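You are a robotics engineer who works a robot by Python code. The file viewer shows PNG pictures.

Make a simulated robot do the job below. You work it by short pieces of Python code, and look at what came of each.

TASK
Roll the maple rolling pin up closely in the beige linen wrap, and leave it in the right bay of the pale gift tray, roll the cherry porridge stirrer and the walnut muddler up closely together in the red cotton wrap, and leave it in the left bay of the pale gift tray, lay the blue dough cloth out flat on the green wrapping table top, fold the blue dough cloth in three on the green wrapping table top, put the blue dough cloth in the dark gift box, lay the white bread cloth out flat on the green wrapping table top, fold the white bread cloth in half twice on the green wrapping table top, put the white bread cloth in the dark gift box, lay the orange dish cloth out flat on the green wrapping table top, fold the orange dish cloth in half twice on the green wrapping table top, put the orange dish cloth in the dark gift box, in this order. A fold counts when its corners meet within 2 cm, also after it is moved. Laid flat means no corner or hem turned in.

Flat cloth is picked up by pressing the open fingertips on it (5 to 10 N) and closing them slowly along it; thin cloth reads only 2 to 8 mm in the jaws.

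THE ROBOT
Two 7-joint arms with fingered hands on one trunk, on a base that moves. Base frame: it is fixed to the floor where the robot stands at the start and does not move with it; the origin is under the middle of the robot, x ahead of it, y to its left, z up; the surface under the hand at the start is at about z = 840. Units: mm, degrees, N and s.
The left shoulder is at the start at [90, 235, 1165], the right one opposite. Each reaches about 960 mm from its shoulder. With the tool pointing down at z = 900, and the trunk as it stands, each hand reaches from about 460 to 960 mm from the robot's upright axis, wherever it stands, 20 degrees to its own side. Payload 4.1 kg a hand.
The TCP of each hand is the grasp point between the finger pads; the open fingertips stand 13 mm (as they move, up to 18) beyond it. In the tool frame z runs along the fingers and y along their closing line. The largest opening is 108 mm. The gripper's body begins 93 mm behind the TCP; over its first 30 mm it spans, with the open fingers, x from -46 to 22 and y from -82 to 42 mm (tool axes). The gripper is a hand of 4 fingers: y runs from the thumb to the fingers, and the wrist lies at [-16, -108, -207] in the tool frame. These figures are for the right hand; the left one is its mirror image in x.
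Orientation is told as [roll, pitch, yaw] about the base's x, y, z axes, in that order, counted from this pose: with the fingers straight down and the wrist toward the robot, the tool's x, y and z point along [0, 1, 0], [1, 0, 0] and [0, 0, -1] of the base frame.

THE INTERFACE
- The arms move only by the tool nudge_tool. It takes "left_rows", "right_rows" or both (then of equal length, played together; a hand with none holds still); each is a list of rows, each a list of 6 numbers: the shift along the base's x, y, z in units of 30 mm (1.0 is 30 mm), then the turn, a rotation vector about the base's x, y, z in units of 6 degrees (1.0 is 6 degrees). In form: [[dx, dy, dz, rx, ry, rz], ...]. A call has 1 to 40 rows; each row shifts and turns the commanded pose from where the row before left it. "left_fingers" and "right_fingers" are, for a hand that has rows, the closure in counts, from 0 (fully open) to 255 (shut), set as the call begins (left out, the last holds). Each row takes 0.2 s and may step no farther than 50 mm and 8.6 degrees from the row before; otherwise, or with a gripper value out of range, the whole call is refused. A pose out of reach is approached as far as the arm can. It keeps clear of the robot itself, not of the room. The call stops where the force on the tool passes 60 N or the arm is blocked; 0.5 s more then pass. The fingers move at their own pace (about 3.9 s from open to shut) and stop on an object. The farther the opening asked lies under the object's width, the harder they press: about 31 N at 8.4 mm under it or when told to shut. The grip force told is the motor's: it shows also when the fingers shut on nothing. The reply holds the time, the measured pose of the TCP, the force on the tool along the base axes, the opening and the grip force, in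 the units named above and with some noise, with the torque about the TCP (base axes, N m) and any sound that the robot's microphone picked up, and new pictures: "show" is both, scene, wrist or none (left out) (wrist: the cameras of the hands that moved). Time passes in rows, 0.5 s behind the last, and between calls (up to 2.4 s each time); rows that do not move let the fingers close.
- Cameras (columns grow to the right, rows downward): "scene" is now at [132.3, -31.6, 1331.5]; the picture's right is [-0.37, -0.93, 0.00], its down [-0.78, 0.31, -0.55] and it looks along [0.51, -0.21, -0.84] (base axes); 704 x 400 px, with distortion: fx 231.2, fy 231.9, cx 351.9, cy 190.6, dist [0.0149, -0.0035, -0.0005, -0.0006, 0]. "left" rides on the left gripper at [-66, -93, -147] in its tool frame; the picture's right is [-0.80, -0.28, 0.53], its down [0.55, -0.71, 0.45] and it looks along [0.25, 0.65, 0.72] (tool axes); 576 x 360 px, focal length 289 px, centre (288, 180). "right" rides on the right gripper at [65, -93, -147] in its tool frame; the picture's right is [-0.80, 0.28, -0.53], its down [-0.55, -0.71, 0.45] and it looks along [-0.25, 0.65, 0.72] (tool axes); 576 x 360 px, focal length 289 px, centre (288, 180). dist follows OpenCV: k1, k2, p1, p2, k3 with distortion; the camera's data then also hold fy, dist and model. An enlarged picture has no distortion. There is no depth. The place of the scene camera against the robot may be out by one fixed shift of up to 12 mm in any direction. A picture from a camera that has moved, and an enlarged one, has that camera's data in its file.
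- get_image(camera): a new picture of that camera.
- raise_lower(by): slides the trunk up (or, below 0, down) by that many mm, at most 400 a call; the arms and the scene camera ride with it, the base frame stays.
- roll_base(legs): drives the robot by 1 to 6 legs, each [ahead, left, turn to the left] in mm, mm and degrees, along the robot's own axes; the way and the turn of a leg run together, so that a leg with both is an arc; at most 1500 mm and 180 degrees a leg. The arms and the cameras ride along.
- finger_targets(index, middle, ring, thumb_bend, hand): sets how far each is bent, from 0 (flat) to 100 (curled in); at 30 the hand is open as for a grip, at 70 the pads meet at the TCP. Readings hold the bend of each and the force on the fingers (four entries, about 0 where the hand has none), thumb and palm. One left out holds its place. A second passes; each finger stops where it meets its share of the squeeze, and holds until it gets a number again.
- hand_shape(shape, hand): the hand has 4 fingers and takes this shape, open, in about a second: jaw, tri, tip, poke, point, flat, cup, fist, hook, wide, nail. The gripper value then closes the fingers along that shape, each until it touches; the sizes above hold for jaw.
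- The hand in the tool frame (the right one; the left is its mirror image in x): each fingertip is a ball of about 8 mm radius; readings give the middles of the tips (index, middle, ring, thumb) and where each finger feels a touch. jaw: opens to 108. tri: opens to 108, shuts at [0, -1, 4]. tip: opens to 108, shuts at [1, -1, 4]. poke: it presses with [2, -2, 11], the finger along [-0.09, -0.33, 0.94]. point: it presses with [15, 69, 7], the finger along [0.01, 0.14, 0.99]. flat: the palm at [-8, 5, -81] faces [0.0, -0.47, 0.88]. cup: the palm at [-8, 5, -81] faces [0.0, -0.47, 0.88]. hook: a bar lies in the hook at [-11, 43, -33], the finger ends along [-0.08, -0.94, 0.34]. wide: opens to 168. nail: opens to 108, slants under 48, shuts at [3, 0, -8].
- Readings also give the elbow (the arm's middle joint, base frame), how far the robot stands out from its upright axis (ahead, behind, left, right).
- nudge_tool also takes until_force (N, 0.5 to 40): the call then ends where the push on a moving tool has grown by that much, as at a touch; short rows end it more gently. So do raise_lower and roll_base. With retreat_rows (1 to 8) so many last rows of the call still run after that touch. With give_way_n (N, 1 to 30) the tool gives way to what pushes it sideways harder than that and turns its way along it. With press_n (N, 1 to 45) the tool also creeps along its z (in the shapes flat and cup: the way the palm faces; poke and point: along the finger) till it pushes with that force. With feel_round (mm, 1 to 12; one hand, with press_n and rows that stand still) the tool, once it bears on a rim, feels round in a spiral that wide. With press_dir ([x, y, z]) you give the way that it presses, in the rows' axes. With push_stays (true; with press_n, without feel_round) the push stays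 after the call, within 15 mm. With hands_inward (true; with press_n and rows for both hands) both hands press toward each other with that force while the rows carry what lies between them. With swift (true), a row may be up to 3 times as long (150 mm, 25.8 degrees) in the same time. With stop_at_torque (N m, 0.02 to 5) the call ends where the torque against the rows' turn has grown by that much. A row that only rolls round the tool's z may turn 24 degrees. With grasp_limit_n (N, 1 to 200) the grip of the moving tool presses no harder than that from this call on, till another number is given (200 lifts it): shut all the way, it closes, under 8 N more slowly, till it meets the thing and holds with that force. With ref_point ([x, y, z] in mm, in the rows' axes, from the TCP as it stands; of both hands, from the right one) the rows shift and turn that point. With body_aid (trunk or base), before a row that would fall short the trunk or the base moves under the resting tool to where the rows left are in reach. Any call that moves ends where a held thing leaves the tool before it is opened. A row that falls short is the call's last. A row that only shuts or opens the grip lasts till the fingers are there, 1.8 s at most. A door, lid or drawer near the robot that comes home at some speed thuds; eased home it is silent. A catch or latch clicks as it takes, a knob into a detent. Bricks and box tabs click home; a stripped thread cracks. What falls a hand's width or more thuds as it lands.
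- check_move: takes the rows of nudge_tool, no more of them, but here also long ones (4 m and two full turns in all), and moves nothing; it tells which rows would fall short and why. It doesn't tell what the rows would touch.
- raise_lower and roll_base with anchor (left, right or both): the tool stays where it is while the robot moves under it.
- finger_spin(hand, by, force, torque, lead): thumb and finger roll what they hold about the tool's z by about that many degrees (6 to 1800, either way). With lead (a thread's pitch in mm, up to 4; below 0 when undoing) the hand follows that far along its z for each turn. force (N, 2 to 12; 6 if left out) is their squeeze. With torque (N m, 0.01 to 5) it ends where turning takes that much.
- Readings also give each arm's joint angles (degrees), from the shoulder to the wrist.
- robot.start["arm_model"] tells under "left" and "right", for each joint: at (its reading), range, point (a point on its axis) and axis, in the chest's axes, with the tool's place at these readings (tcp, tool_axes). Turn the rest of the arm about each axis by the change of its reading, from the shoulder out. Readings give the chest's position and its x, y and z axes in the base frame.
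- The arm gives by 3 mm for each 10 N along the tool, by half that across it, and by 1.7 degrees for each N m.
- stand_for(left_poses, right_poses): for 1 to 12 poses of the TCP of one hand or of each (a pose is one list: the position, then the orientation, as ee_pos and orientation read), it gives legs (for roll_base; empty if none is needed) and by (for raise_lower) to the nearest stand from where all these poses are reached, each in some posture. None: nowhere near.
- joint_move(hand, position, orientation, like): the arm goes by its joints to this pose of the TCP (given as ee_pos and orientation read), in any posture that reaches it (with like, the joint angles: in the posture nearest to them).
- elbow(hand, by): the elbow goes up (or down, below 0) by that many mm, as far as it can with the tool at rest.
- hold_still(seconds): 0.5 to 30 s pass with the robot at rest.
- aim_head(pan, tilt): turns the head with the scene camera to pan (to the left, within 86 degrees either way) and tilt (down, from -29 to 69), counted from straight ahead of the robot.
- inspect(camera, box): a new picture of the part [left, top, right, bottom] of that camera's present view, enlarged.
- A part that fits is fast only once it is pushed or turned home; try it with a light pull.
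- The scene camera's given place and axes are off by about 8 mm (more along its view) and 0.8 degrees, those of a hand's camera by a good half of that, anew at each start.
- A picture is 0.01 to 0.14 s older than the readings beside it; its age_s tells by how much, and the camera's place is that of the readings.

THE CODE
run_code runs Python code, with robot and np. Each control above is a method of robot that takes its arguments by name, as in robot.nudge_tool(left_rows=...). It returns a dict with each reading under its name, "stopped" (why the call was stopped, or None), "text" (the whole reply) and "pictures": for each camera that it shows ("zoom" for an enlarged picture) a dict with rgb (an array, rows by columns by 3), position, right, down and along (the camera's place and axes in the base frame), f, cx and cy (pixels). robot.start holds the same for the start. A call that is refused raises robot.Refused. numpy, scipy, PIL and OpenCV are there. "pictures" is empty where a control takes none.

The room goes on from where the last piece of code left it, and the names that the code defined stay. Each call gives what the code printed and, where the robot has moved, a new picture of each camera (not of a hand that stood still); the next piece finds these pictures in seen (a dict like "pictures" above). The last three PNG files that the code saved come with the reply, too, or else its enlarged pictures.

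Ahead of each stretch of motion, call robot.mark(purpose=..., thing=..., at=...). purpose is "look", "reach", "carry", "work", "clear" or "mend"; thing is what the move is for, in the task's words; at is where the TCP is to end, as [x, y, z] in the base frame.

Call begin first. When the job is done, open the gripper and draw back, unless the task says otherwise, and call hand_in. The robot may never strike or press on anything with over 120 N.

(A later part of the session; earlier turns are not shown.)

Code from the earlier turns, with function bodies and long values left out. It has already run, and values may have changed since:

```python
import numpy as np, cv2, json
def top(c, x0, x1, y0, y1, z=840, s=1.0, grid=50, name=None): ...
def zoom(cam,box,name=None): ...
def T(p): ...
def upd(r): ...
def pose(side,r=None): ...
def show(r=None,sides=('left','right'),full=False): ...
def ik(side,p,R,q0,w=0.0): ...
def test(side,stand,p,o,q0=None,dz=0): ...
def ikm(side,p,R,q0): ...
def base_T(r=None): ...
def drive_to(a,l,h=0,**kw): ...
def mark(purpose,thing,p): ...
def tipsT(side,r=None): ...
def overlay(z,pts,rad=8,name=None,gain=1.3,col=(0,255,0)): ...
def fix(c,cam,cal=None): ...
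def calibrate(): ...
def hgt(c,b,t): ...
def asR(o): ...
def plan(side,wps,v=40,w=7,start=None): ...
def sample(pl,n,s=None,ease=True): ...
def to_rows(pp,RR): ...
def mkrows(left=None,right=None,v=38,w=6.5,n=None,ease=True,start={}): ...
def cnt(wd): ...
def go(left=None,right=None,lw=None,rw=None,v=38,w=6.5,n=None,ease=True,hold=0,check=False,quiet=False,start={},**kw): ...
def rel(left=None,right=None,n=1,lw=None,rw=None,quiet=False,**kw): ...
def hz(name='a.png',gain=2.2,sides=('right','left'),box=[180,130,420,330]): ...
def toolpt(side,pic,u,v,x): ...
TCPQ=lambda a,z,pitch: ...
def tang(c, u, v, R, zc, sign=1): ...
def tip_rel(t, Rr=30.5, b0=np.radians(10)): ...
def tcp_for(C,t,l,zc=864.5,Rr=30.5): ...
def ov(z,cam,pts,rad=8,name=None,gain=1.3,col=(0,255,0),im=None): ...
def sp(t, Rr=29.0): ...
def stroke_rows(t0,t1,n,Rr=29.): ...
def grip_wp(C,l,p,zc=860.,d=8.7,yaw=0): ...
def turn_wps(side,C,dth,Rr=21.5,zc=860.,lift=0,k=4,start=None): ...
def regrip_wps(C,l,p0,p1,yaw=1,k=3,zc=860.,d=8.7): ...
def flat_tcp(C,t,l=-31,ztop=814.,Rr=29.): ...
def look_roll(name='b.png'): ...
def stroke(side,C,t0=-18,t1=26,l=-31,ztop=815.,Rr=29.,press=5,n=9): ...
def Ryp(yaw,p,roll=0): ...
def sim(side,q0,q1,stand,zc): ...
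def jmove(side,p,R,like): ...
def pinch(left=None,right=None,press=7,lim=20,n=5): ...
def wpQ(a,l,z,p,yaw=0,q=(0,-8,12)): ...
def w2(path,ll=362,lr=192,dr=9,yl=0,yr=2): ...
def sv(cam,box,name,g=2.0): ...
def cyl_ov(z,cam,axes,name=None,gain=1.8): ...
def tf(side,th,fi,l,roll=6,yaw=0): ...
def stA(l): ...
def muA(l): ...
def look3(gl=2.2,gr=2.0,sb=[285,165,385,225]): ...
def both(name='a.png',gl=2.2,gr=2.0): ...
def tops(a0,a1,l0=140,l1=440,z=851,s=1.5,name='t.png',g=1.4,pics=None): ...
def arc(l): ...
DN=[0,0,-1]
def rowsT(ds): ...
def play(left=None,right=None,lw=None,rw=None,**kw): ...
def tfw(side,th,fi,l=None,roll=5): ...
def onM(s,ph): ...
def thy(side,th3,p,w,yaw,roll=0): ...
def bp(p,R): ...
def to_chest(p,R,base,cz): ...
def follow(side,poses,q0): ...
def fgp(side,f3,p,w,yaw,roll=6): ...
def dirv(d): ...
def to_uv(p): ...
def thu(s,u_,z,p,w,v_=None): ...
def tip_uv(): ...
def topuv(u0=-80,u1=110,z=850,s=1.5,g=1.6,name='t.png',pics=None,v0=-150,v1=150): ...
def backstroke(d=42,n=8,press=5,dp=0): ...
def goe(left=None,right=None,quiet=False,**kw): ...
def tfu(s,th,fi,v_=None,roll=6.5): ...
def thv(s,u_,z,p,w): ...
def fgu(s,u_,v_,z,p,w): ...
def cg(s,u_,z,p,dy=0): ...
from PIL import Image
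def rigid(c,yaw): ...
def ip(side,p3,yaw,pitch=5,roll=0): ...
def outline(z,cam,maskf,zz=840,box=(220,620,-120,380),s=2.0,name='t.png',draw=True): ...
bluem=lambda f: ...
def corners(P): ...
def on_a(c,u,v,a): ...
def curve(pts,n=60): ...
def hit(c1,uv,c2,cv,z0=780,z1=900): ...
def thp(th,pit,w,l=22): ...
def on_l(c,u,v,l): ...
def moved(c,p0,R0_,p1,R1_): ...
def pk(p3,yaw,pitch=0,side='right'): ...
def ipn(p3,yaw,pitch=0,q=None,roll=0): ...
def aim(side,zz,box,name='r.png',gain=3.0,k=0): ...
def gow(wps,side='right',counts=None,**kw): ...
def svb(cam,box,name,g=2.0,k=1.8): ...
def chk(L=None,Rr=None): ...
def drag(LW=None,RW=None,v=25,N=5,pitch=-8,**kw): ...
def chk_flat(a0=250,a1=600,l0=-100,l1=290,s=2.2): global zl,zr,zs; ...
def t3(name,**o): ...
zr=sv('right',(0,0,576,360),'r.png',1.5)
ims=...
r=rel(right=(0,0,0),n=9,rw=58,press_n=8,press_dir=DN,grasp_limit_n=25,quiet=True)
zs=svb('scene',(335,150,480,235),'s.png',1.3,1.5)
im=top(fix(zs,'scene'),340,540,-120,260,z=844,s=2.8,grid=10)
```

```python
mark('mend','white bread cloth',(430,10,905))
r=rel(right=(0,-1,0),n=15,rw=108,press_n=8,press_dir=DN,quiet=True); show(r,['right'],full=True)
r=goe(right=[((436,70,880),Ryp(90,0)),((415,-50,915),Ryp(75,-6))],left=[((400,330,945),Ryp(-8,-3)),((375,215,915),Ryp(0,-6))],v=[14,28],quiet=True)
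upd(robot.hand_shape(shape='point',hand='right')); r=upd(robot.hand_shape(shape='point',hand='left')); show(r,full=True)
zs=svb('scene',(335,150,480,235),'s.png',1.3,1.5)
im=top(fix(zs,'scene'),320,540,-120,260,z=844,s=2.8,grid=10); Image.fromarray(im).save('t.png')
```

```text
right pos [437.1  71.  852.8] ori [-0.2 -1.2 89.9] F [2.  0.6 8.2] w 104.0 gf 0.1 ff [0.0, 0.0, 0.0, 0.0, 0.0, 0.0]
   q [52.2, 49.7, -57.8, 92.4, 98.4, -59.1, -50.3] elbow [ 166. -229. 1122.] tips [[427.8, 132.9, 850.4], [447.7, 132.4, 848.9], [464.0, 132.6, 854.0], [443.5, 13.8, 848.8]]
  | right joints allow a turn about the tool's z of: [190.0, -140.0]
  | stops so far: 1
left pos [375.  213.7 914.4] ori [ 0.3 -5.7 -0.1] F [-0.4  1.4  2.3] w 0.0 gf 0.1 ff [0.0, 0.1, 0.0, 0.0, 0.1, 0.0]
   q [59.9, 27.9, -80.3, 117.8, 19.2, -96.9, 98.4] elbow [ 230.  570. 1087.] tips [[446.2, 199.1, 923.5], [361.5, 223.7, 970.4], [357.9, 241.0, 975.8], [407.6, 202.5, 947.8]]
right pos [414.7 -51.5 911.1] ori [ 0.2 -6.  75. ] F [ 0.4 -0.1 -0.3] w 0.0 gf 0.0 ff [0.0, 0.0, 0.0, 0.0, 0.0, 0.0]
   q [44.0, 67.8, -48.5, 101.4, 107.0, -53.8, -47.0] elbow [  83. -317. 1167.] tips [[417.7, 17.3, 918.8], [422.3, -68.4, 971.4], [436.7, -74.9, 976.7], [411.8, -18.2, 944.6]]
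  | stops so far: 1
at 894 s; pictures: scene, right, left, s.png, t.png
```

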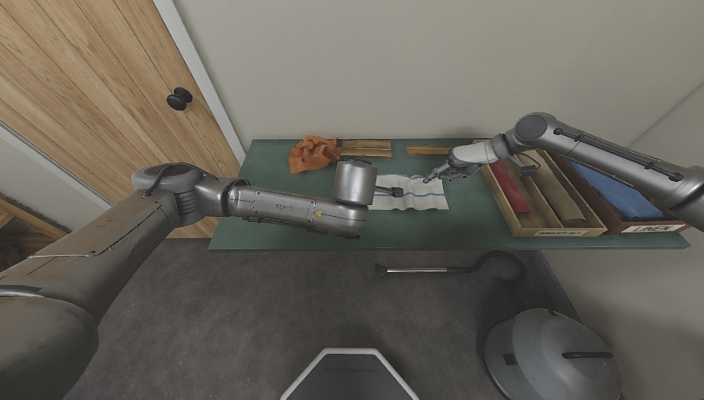

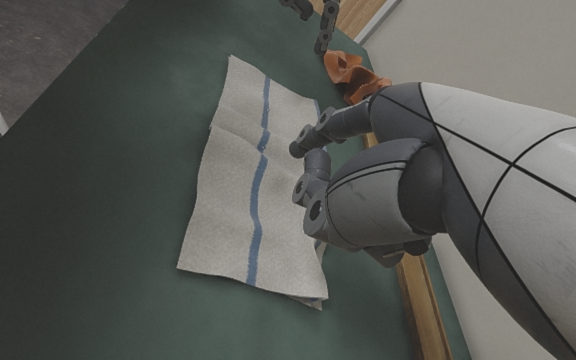

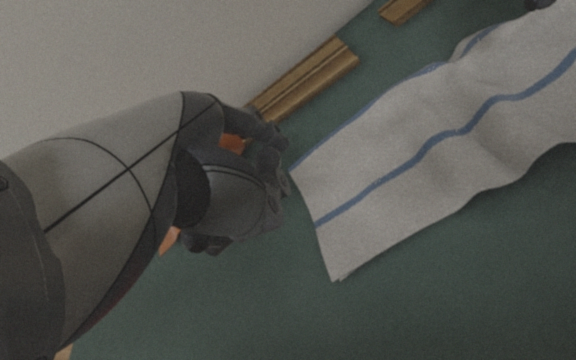

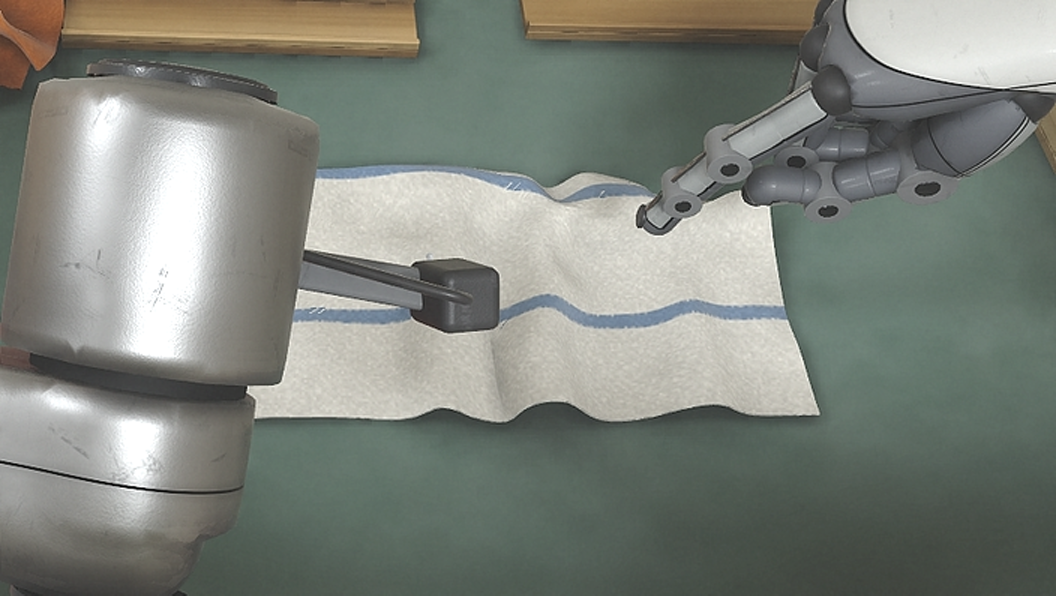

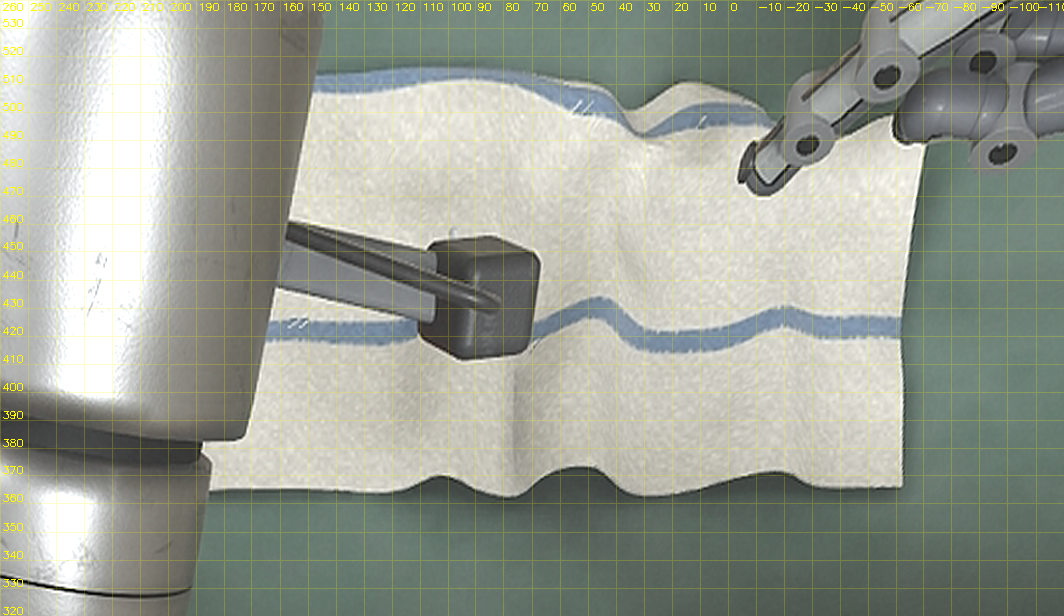

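```python
zl=zoom('left',(250,100,576,330))
im=top(fix(zl,'left'),340,540,100,260,z=844,s=3,grid=10); Image.fromarray(np.clip(im*1.2,0,255).astype(np.uint8)).save('t.png')
def rotpath(c0,c1,h,th0,th1,n):
    L=[];Rr=[]
    for t in np.linspace(0,1,n):
        c=np.array(c0)*(1-t)+np.array(c1)*t; th=np.radians(th0+(th1-th0)*t); d=np.array([np.cos(th),np.sin(th)])*h
        L.append(c+d); Rr.append(c-d)
    return L,Rr
L,Rr=rotpath((436,84),(378,150),124,88,0,7)
LW=[(p[0],p[1],y) for p,y in zip(L,np.linspace(0,-65,7))]; RW=[(p[0],p[1],y) for p,y in zip(Rr,np.linspace(75,35,7))]
print(np.round(LW),np.round(RW))
chk([ip('left',(a,l,849),y,-8) for a,l,y in LW],[ip('right',(a,l,849),y,-8) for a,l,y in RW])
```

```text
[[440. 208.   0.]
 [462. 214. -11.]
 [481. 212. -22.]
 [496. 203. -32.]
 [505. 189. -43.]
 [508. 170. -54.]
 [502. 150. -65.]] [[432. -40.  75.]
 [391. -24.  68.]
 [352.   0.  62.]
 [318.  31.  55.]
 [289.  67.  48.]
 [268. 108.  42.]
 [254. 150.  35.]]
every row is in reach
at 894 s; pictures: scene, t.png
```

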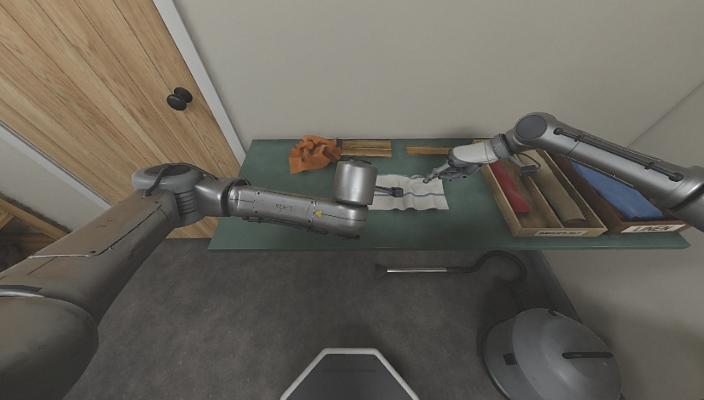

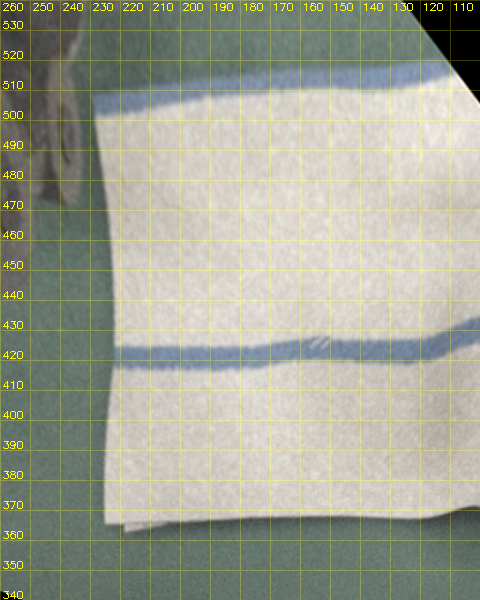

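```python
mark('work','white bread cloth',ip('right',(254,150,849),35,-8)[0])
r=goe(left=[ip('left',(438,206,870),0,-8),ip('left',(438,206,850.5),0,-8)],right=[ip('right',(431,-14,875),75,-8),ip('right',(432,-16,850.5),75,-8)],v=[20,9],quiet=True)
r=rel(left=(0,0,0),right=(0,0,0),n=4,press_n=5,press_dir=DN,quiet=True); print(tipsT('left')[0].round(1),tipsT('right')[0].round(1)); show(r)
def slide(LW=None,RW=None,v=20,pitch=-8,**kw):
    "drag in plain rows at the present height"
    W={}
    for s,w in (('left',LW),('right',RW)):
        if w:
            z=pose(s)[0][2]; W[s]=[]
            for a,l,y in w:
                p,R=ip(s,(a,l,848),y,pitch); p[2]=z; W[s].append((p,R))
    r=goe(**W,v=v,**kw)
    print('tips',[tipsT(s)[0].round(1).tolist() for s in W],'elbows',[T(r[s+'_elbow']).round().tolist() for s in W]); return r
r=slide([(440,209,0)]+LW[1:4],[(432,-41,75)]+RW[1:4],v=[8,18,18,18])
zs=svb('scene',(325,150,480,255),'s.png',1.3,1.4)
```

```text
[437.6 205.7 850. ] [432.  -15.2 848.8]
left pos [370.4 221.3 839.1] ori [-0.5 -8.2 -0.1] F [-1.6 -0.7  4. ] w 103.7 gf 0.1 ff [0.0, 0.0, 0.0, 0.1, 0.0, 0.0]
right pos [428.4 -84.7 837.3] ori [ 0.4 -8.5 75.1] F [-0.8 -0.4  2.7] w 103.7 gf 0.1 ff [0.0, 0.1, 0.1, 0.1, 0.0, 0.0]
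  | left joints allow a turn about the tool's z of: [240.0, -40.0]
  | right joints allow a turn about the tool's z of: [30.0, -140.0]
  | stops so far: 1
left pos [447.  251.8 839.8] ori [  0.1  -8.2 -32.6] F [-1.1  0.7  3.2] w 0.0 gf 0.1 ff [0.0, 0.1, 0.0, 0.0, 0.0, 0.1]
right pos [292.6 -33.8 839. ] ori [-0.3 -8.  54.6] F [ 1.2 -1.3  4.8] w 0.0 gf 0.1 ff [0.0, 0.0, 0.0, 0.1, 0.0, 0.0]
  | left joints allow a turn about the tool's z of: [350.0, -130.0]
  | right joints allow a turn about the tool's z of: [140.0, -240.0]
  | stops so far: 1
tips [[495.0, 203.3, 849.0], [318.9, 28.9, 848.5]] elbows [[216.0, 644.0, 1119.0], [-35.0, -354.0, 1132.0]]
at 900 s; pictures: scene, right, left, s.png
```

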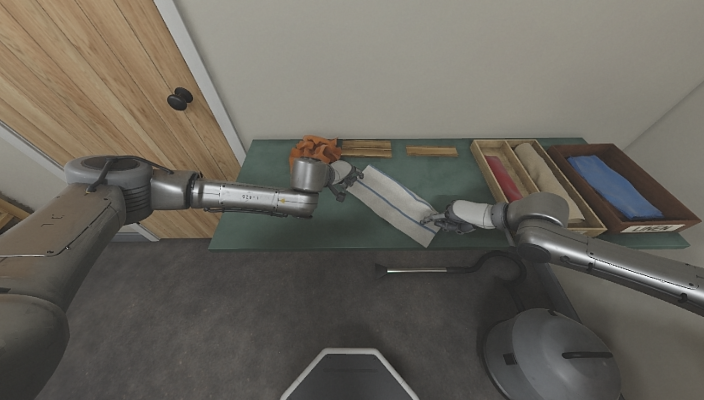

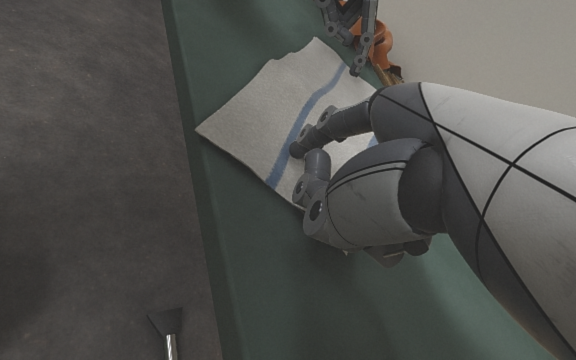

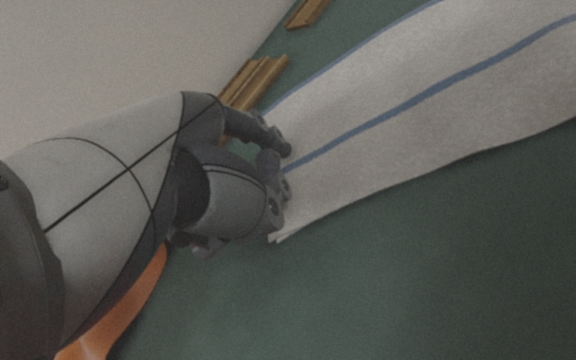

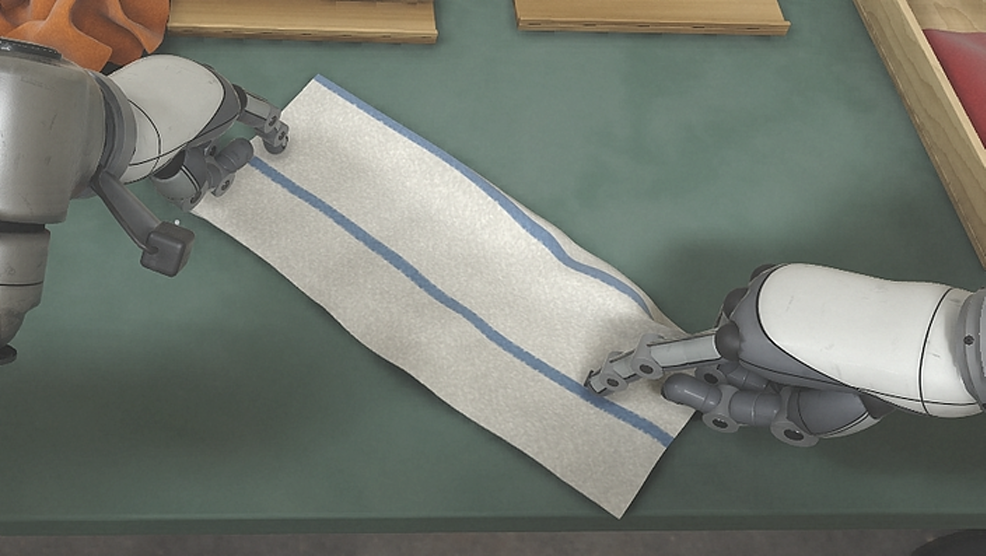

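```python
r=slide(LW[4:],RW[4:],v=16)
zs=svb('scene',(340,150,440,265),'s.png',1.3,1.4)
zr=sv('right',(0,0,576,360),'r.png',1.6)
```

```text
left pos [487.4 217.6 839.4] ori [  0.2  -8.  -64.7] F [-1.2 -0.3  4. ] w 103.7 gf 0.0 ff [0.1, 0.0, 0.0, 0.0, 0.1, 0.0]
right pos [206.   99.8 838.3] ori [ 0.3 -8.  35. ] F [-0.  -1.6  3.5] w 103.7 gf 0.1 ff [0.0, 0.0, 0.0, 0.1, 0.0, 0.0]
  | left joints allow a turn about the tool's z of: [70.0, -180.0]
  | right joints allow a turn about the tool's z of: [100.0, -290.0]
  | stops so far: 1
tips [[502.0, 150.6, 849.0], [251.8, 149.9, 848.0]] elbows [[268.0, 576.0, 1219.0], [-107.0, -247.0, 953.0]]
at 904 s; pictures: scene, right, left, s.png, r.png
```

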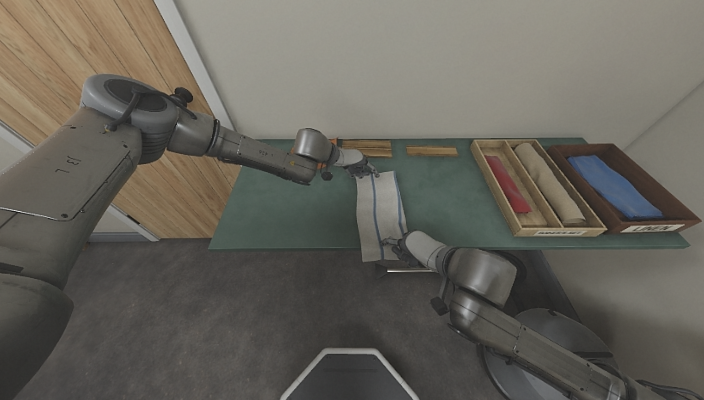

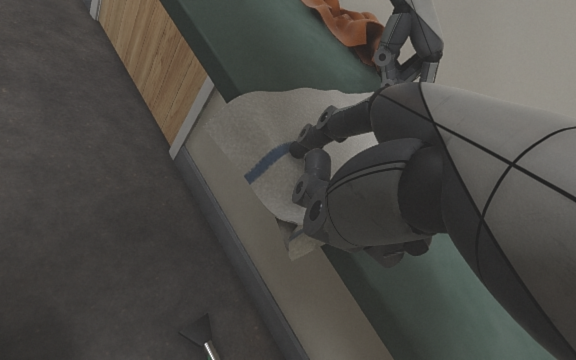

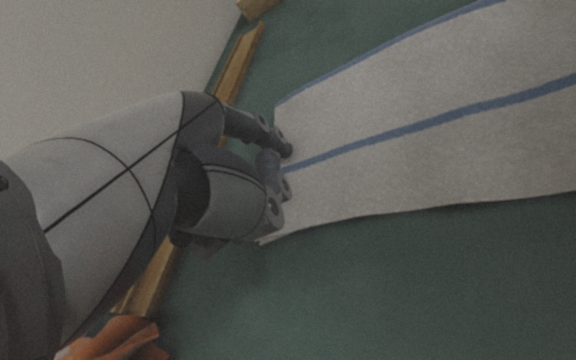

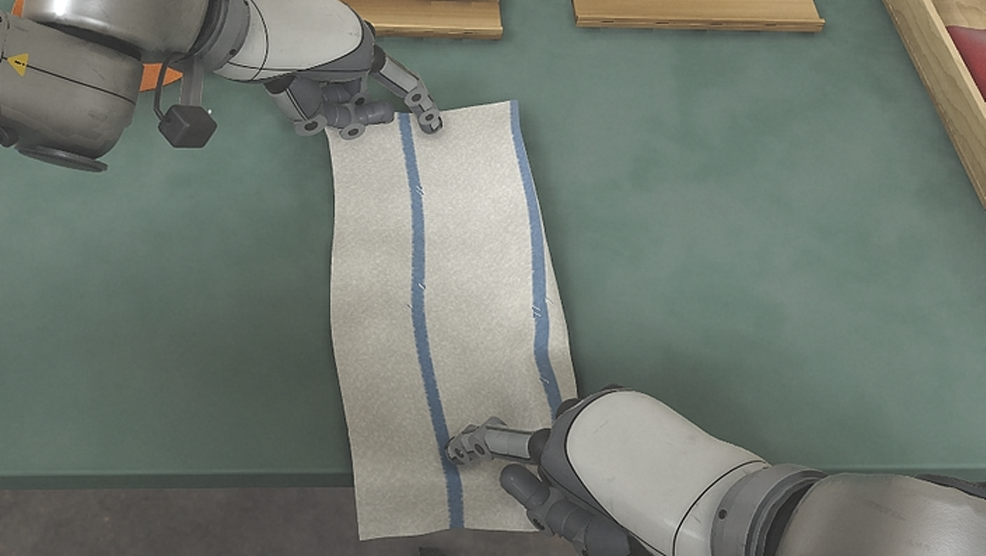

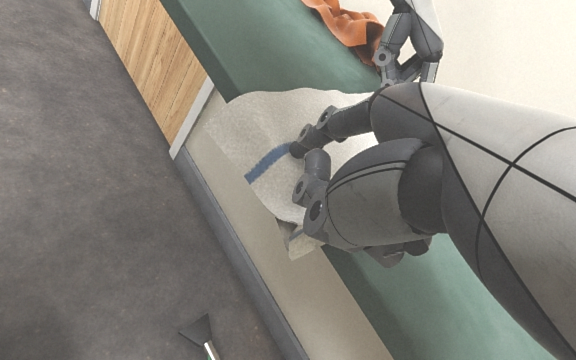

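```python
pr,Rr=pose('right')
mark('reach','white bread cloth',thy('right',(190,146,787),-66,66,0)[0])
r=goe(right=[(pr+[-2,0,25],Rr),((205,125,905),Ryp(22,-20))],v=[14,22],quiet=True)
r=upd(robot.hand_shape(shape='jaw',hand='right')); show(r,['right'],full=True)
W=[((195,140,885),Ryp(8,-45)),thy('right',(180,146,805),-62,66,0),thy('right',(190,146,787),-66,66,0),thy('right',(240,146,787),-66,66,0),((227,150,846),Ryp(0,-60)),((262,150,915),Ryp(0,-42)),((320,150,960),Ryp(0,-20)),((390,150,965),Ryp(0,0)),((450,150,935),Ryp(0,18)),((492,150,870),Ryp(0,35))]
chk(None,W)
zs=svb('scene',(345,215,425,275),'s.png',1.3,1.4)
```

```text
right pos [203.5 120.8 896.3] ori [ -0.2 -18.   24.2] F [ 0.  -0.9 -1.3] w 100.1 gf 0.1 ff [0.0, 0.0, 0.0, 0.0, 0.1, 0.0]
   q [81.3, 47.2, -146.7, 144.2, -31.0, -86.6, 131.9] elbow [ 226. -185. 1239.] tips [[254.3, 152.8, 912.2], [253.6, 132.1, 907.7], [262.6, 116.5, 911.1], [157.0, 92.6, 875.4]]
  | stops so far: 1
every row is in reach
at 907 s; pictures: scene, right, s.png
```

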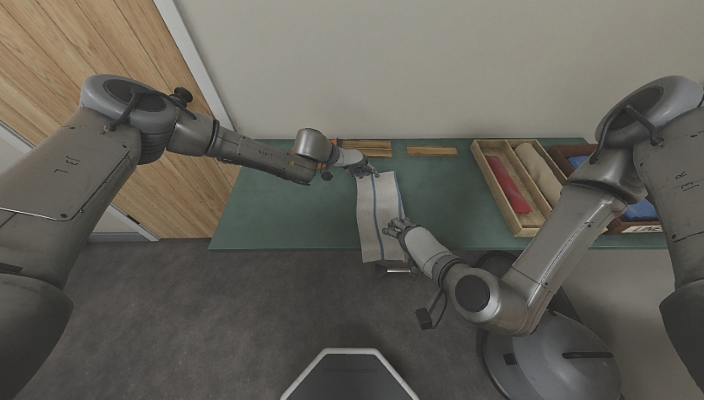

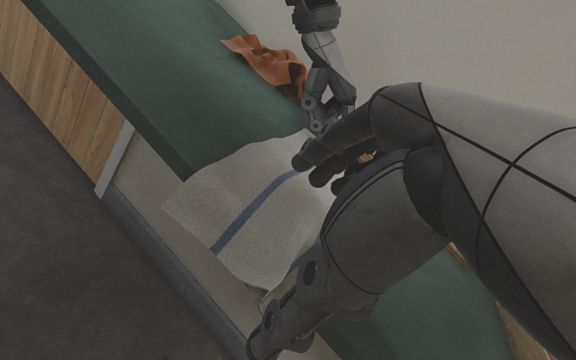

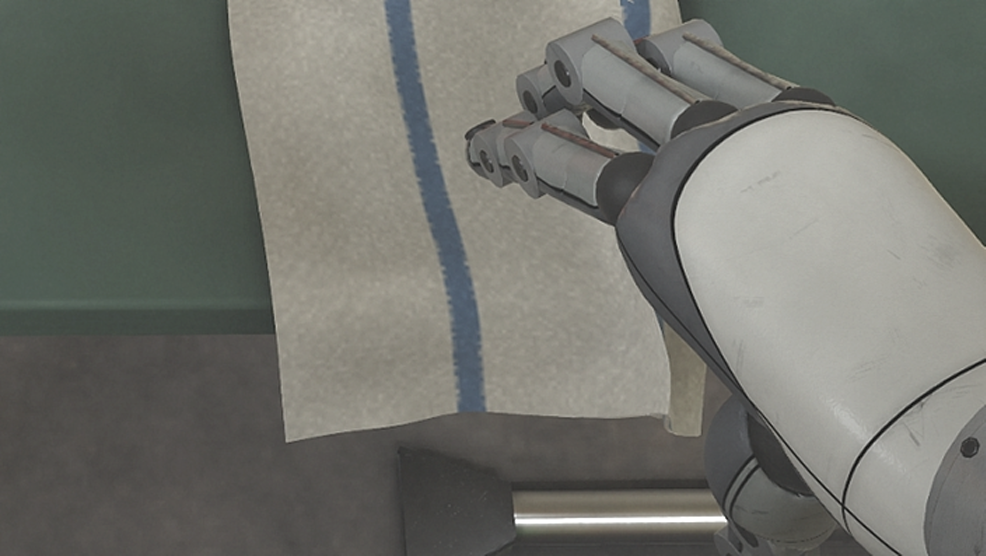

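```python
zr=svb('right',(150,170,310,330),'r.png',1.7,1.4)
print(r['text'])
```

```text
clock: 907.2
left_ee_pos: [532.3, 35.4, 839.4]
left_orientation: [0.2, -8.0, -84.9]
left_ft_force: [-2.0, -1.3, 4.1]
left_torque: [-0.1, -0.12, 0.3]
left_grip_width: 103.7
left_grip_force: 0.0
left_shape: point
left_bend: [28.0, 99.0, 100.0, 99.0]
left_finger forces: [0.0, 0.0, 0.0, 0.1, 0.0, 0.1]
left_fingertips: [[-15.1, 67.1, 0.0], [10.9, -8.3, -60.1], [26.4, -11.1, -68.7], [-11.0, 33.8, -29.9]]
left_joint angles: [80.9, 34.5, -113.0, 85.9, 41.9, -4.0, 49.8]
left_elbow: [450.0, 449.0, 1218.0]
right_ee_pos: [232.7, 43.1, 896.3]
right_orientation: [-0.2, -18.0, 4.0]
right_ft_force: [-0.3, -0.9, -1.3]
right_torque: [0.13, 0.0, 0.18]
right_grip_width: 100.1
right_grip_force: 0.1
right_shape: jaw
right_bend: [31.0, 37.0, 36.0, 30.0]
right_finger forces: [0.0, 0.0, 0.0, 0.0, 0.1, 0.0]
right_fingertips: [[8.4, 61.5, 3.2], [-10.2, 51.4, 4.7], [-28.1, 54.2, 2.1], [-6.6, -57.8, 3.2]]
right_joint angles: [81.3, 47.2, -146.7, 144.2, -31.0, -86.6, 131.9]
right_elbow: [148.0, -252.0, 1239.0]
trunk travel left (down, up): [-751.0, 189.0]
robot x, y, heading: [-96.1, 296.1, -20.7]
stands out: [740.0, 290.0, 420.0, 500.0]
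chest position: [-94.0, 292.6, 1243.1]
chest axes: [[0.936, -0.3521, -0.0041], [0.3521, 0.936, 0.0005], [0.0036, -0.002, 1.0]]
head pan, tilt: [0.0, 50.1]
stops so far: 1
at 907 s; pictures: r.png
```

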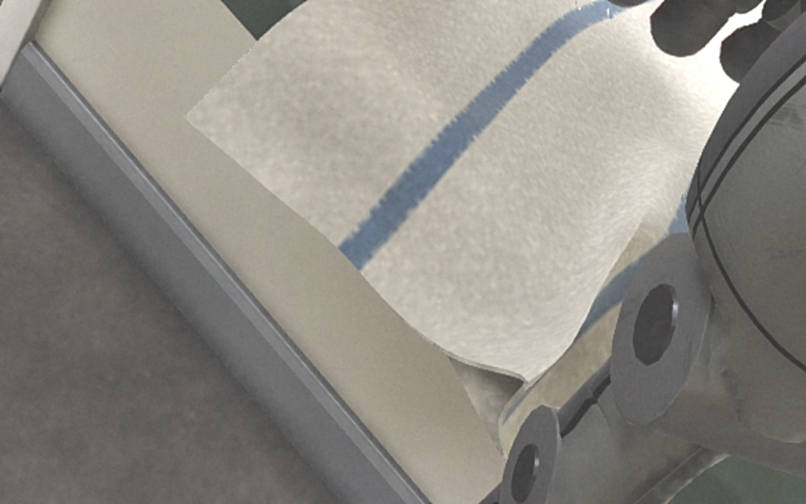

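```python
cs=fix(zs,'scene');cr=fix(zr,'right');k=1.4
t3('corner',s=(286,442),r=(187,118))
t3('stripe end',s=(471,411),r=(349,259))
t3('P end',s=(667,415),r=(527,381))
t3('stripe2 end',s=(671,433),r=(503,425))
zs1=zoom('scene',(340,150,440,265)); im=top(fix(zs1,'scene'),180,540,40,260,z=844,s=2.5,grid=10); Image.fromarray(im).save('t.png')
```

```text
corner [211.9 206.  813. ] [[2.1, -2.7], [-4.2, -0.1]]
stripe end [219.7 151.  815.3] [[1.8, -1.3], [-2.5, -0.5]]
P end [203.  101.6 851.4] [[1.7, -0.4], [-1.9, -1.1]]
stripe2 end [204.4  97.2 835.3] [[2.0, -0.5], [-2.2, -1.4]]
at 907 s; pictures: t.png
```

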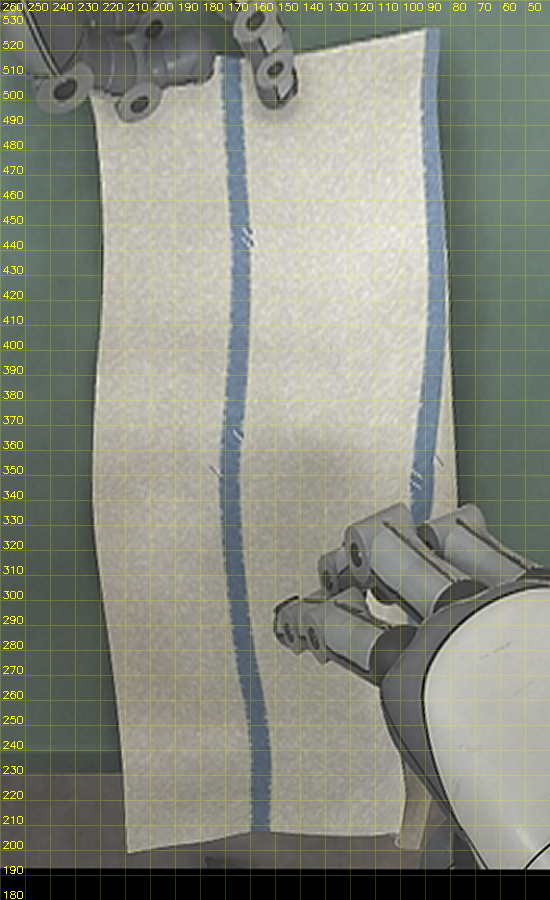

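```python
W=[((196,140,885),Ryp(8,-45)),thy('right',(185,149,812),-62,62,0),thy('right',(198,150,797),-66,62,0)]
r=goe(right=W,rw=62,v=[20,16,10]); show(r,['right'],full=True)
zr=svb('right',(170,130,370,330),'r.png',2.0,1.4)
```

```text
right pos [211.1 151.8 834.4] ori [ -0.4 -66.    0.1] F [ 0.8 -2.1 -2.3] w 62.4 gf 0.1 ff [0.1, 0.0, 0.0, 0.0, 0.0, 0.0]
  | right joints allow a turn about the tool's z of: [110.0, -220.0]
  | stops so far: 1
right pos [211.1 151.8 834.4] ori [ -0.4 -66.    0.1] F [ 0.8 -2.1 -2.3] w 62.4 gf 0.1 ff [0.1, 0.0, 0.0, 0.0, 0.0, 0.0]
   q [28.5, 31.7, -108.4, 100.7, -76.5, -110.1, 114.9] elbow [  55. -161.  944.] tips [[230.0, 160.1, 867.1], [229.7, 141.8, 868.9], [226.7, 124.6, 869.6], [198.8, 147.4, 797.1]]
  | right joints allow a turn about the tool's z of: [110.0, -220.0]
  | stops so far: 1
at 910 s; pictures: scene, right, left, r.png
```

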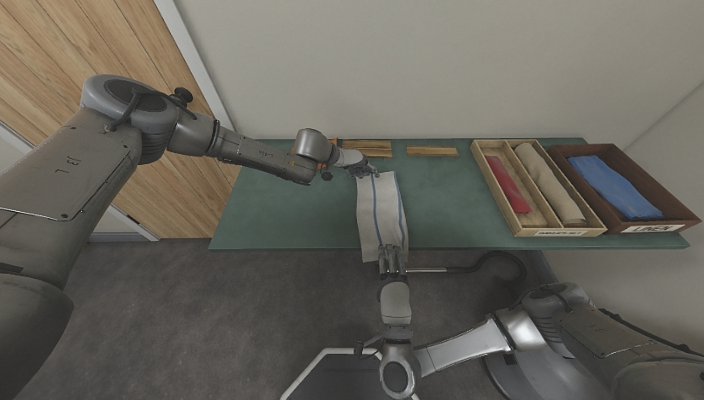

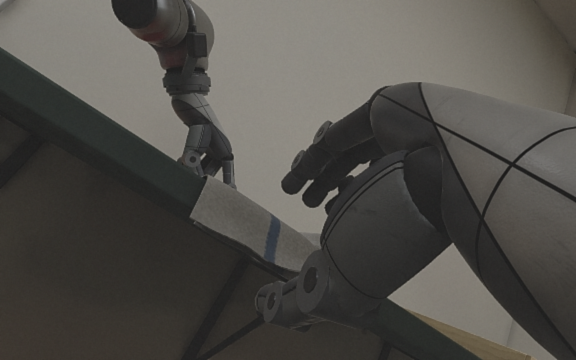

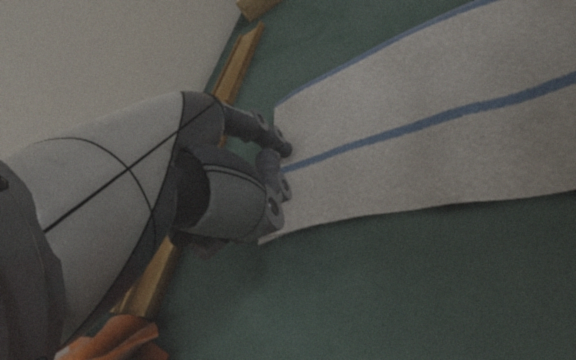

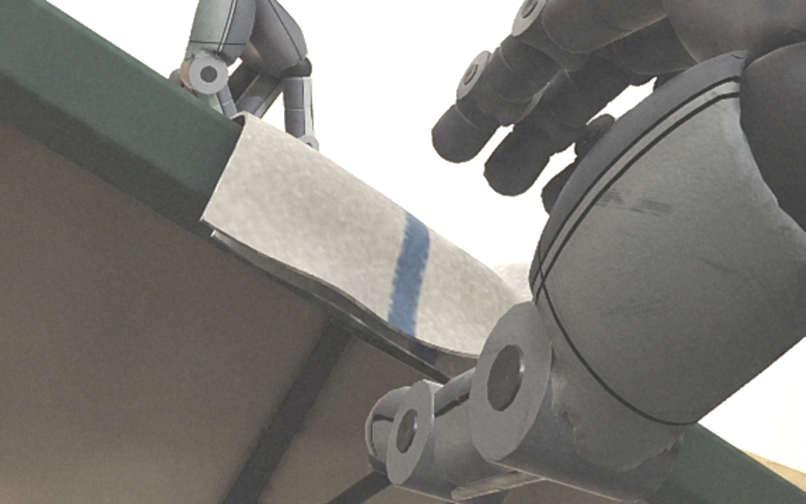

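```python
cr=fix(zr,'right');k=1.4
t3('corner',s=(286,442),r=(201,220)); t3('stripe end',s=(471,411),r=(401,329))
for a in (218,224,230,236): print(a,on_a(cr,212/k,233/k,a).round(1),on_a(cr,425/k,360/k,a).round(1))
print('slab lower edge',on_a(cr,100/k,160/k,241).round(1))
```

```text
corner [211.3 207.  811.4] [[-0.4, -0.0], [0.4, 0.2]]
stripe end [220.  151.6 813.2] [[-0.3, -0.1], [0.3, 0.2]]
218 [218.  203.2 810.3] [218.  143.1 809.6]
224 [224.  202.7 810.5] [224.  140.5 809.7]
230 [230.  202.2 810.6] [230.  138.  809.8]
236 [236.  201.8 810.7] [236.  135.5 810. ]
slab lower edge [241.  233.5 812.5]
at 910 s; pictures: none, as the robot has not moved
```

```python
mark('work','white bread cloth',(225,153,846))
W=[thy('right',(a,151,z),-66,62,0) for a,z in [(206,793),(237,793),(235,803),(228,813),(222,825)]]
r=go(right=W,v=[8,10,6,6,6],ease=False); show(r,['right'],full=True)
zr=svb('right',(170,130,370,330),'r.png',2.0,1.4)
```

```text
right pos [235.6 152.7 861.9] ori [ -0.5 -65.9   0.3] F [ 2.3 -1.7 -4.2] w 62.4 gf 0.1 ff [0.0, 0.0, 0.0, 0.1, 0.0, 0.1]
  | right joints allow a turn about the tool's z of: [120.0, -240.0]
  | stops so far: 1
right pos [235.6 152.7 861.9] ori [ -0.5 -65.9   0.3] F [ 2.3 -1.7 -4.2] w 62.4 gf 0.1 ff [0.0, 0.0, 0.0, 0.1, 0.0, 0.1]
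   q [20.7, 34.7, -93.2, 104.5, -82.5, -96.1, 110.1] elbow [  11. -183.  936.] tips [[254.6, 161.1, 894.6], [254.2, 142.8, 896.4], [251.3, 125.6, 897.1], [223.2, 148.2, 824.6]]
  | right joints allow a turn about the tool's z of: [120.0, -240.0]
  | stops so far: 1
at 913 s; pictures: scene, right, left, r.png
```

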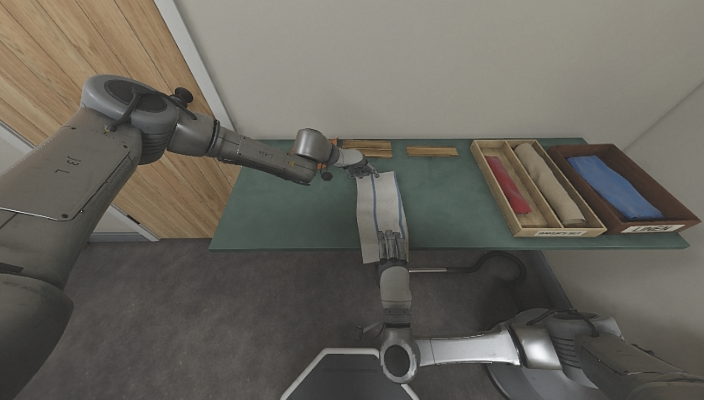

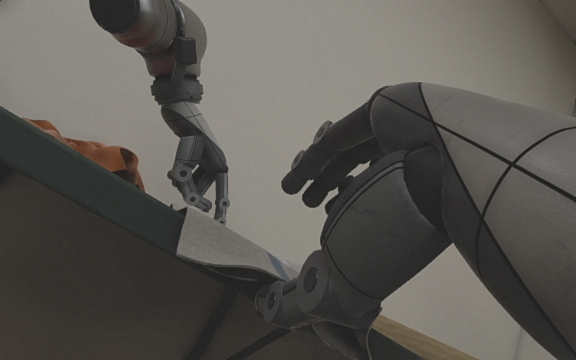

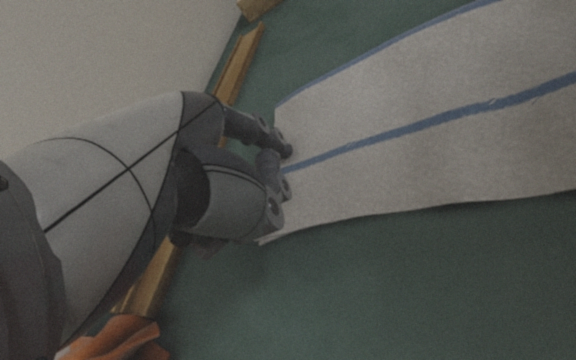

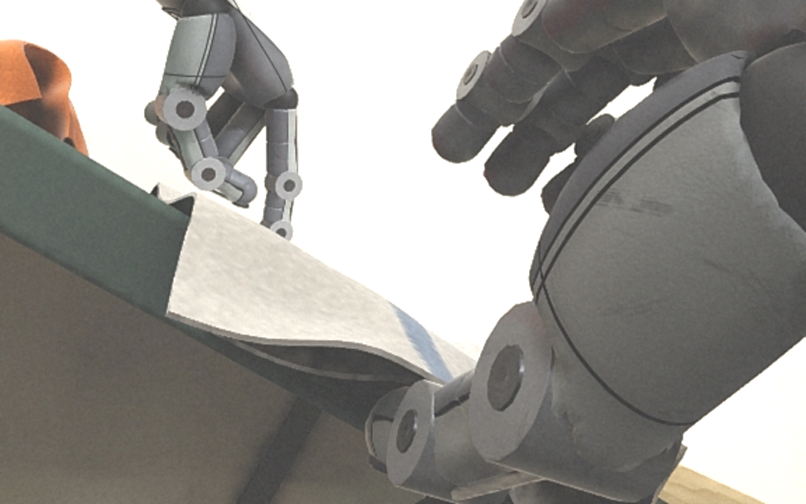

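```python
r=go(right=[((224,152,845),Ryp(0,-61))],n=11,rw=0,ease=False,hold=3,grasp_limit_n=12); show(r,['right'],full=True)
zr=svb('right',(170,150,370,330),'r.png',2.0,1.4)
zs=svb('scene',(345,215,425,275),'s.png',1.3,1.4)
```

```text
right pos [223.7 152.3 846. ] ori [  0.2 -61.3   0.1] F [ 0.  -0.3 -0.7] w 0.0 gf 11.8 ff [0.0, 0.0, 0.0, 0.1, 0.1, 0.0]
  | right joints allow a turn about the tool's z of: [120.0, -230.0]
  | stops so far: 1
right pos [223.7 152.3 846. ] ori [  0.2 -61.3   0.1] F [ 0.  -0.3 -0.7] w 0.0 gf 11.8 ff [0.0, 0.0, 0.0, 0.1, 0.1, 0.0]
   q [19.0, 35.1, -93.5, 105.8, -80.2, -94.8, 109.9] elbow [  -1. -187.  933.] tips [[228.8, 163.0, 846.4], [230.0, 142.8, 845.6], [223.7, 124.9, 845.8], [222.1, 152.8, 832.9]]
  | right joints allow a turn about the tool's z of: [120.0, -230.0]
  | stops so far: 1
at 916 s; pictures: scene, right, left, r.png, s.png
```

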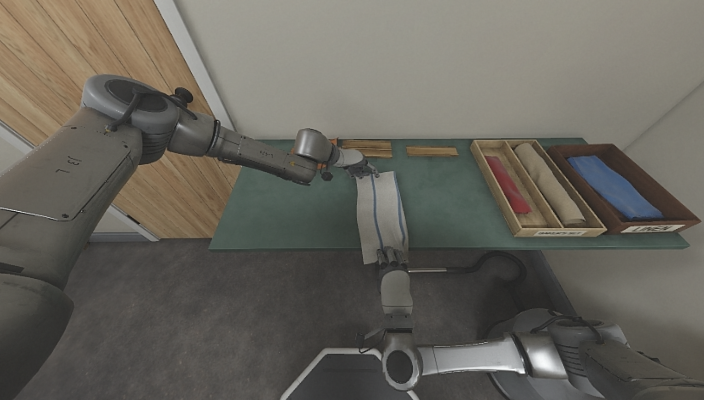

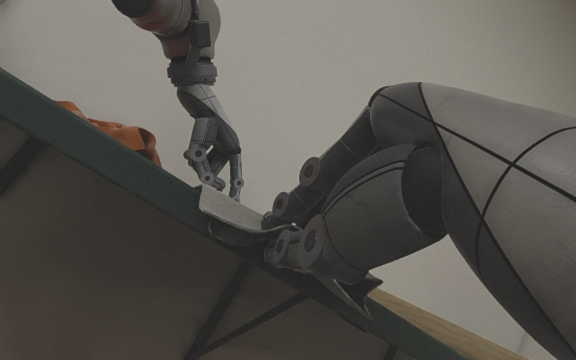

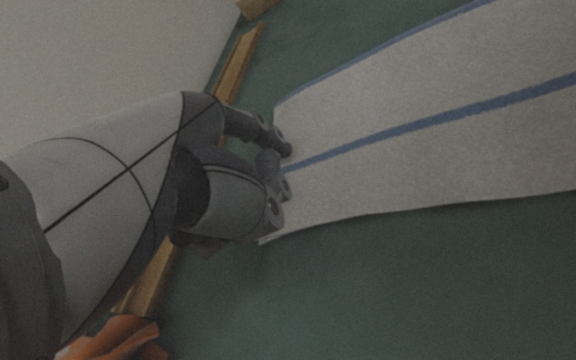

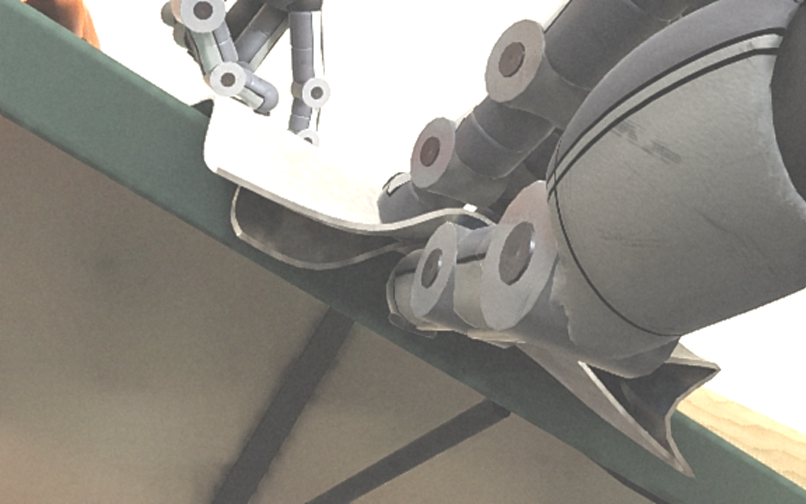

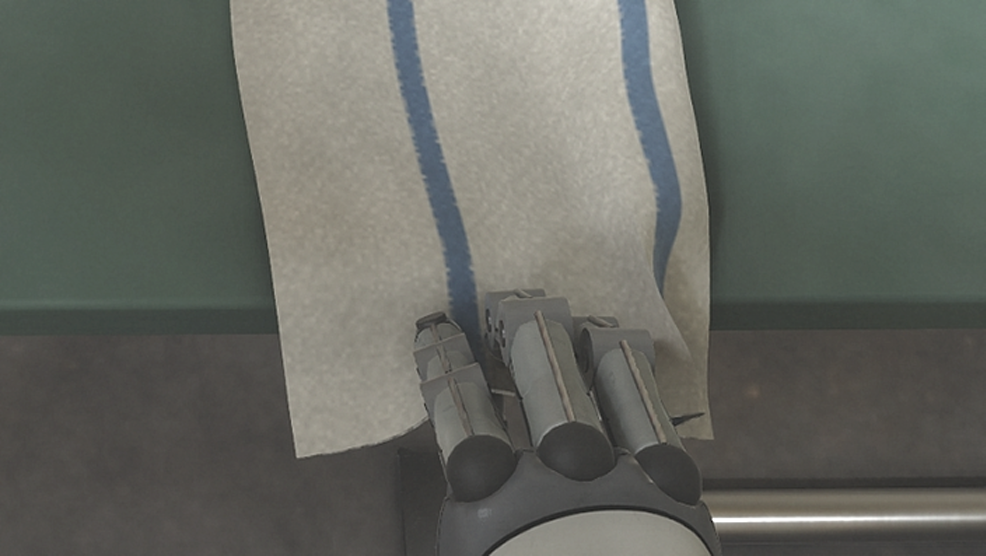

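```python
mark('work','white bread cloth',(490,155,868))
W=[((231,152,880),Ryp(0,-55)),((256,153,920),Ryp(0,-42)),((302,154,957),Ryp(0,-24)),((358,155,970),Ryp(0,-5))]
r=go(right=W,v=14,w=5); show(r,['right'],full=True)
zs=svb('scene',(340,150,440,245),'s.png',1.3,1.4)
zl=sv('left',(0,0,576,360),'l.png',1.8)
```

```text
right pos [359.  155.1 969.5] ori [ 0.2 -4.9 -0.2] F [-1.5 -1.6  0.2] w 0.0 gf 12.1 ff [0.0, 0.0, 0.0, 0.1, 0.0, 0.0]
  | right joints allow a turn about the tool's z of: [10.0, -270.0]
  | stops so far: 1
right pos [359.  155.1 969.5] ori [ 0.2 -4.9 -0.2] F [-1.5 -1.6  0.2] w 0.0 gf 12.1 ff [0.0, 0.0, 0.0, 0.1, 0.0, 0.0]
   q [40.3, 31.9, -53.6, 131.4, 14.0, -106.3, 72.3] elbow [ 145. -148. 1008.] tips [[360.0, 165.9, 964.8], [361.1, 145.3, 963.1], [358.7, 127.7, 969.4], [347.2, 155.7, 963.6]]
  | right joints allow a turn about the tool's z of: [10.0, -270.0]
  | stops so far: 1
at 920 s; pictures: scene, right, s.png, l.png
```

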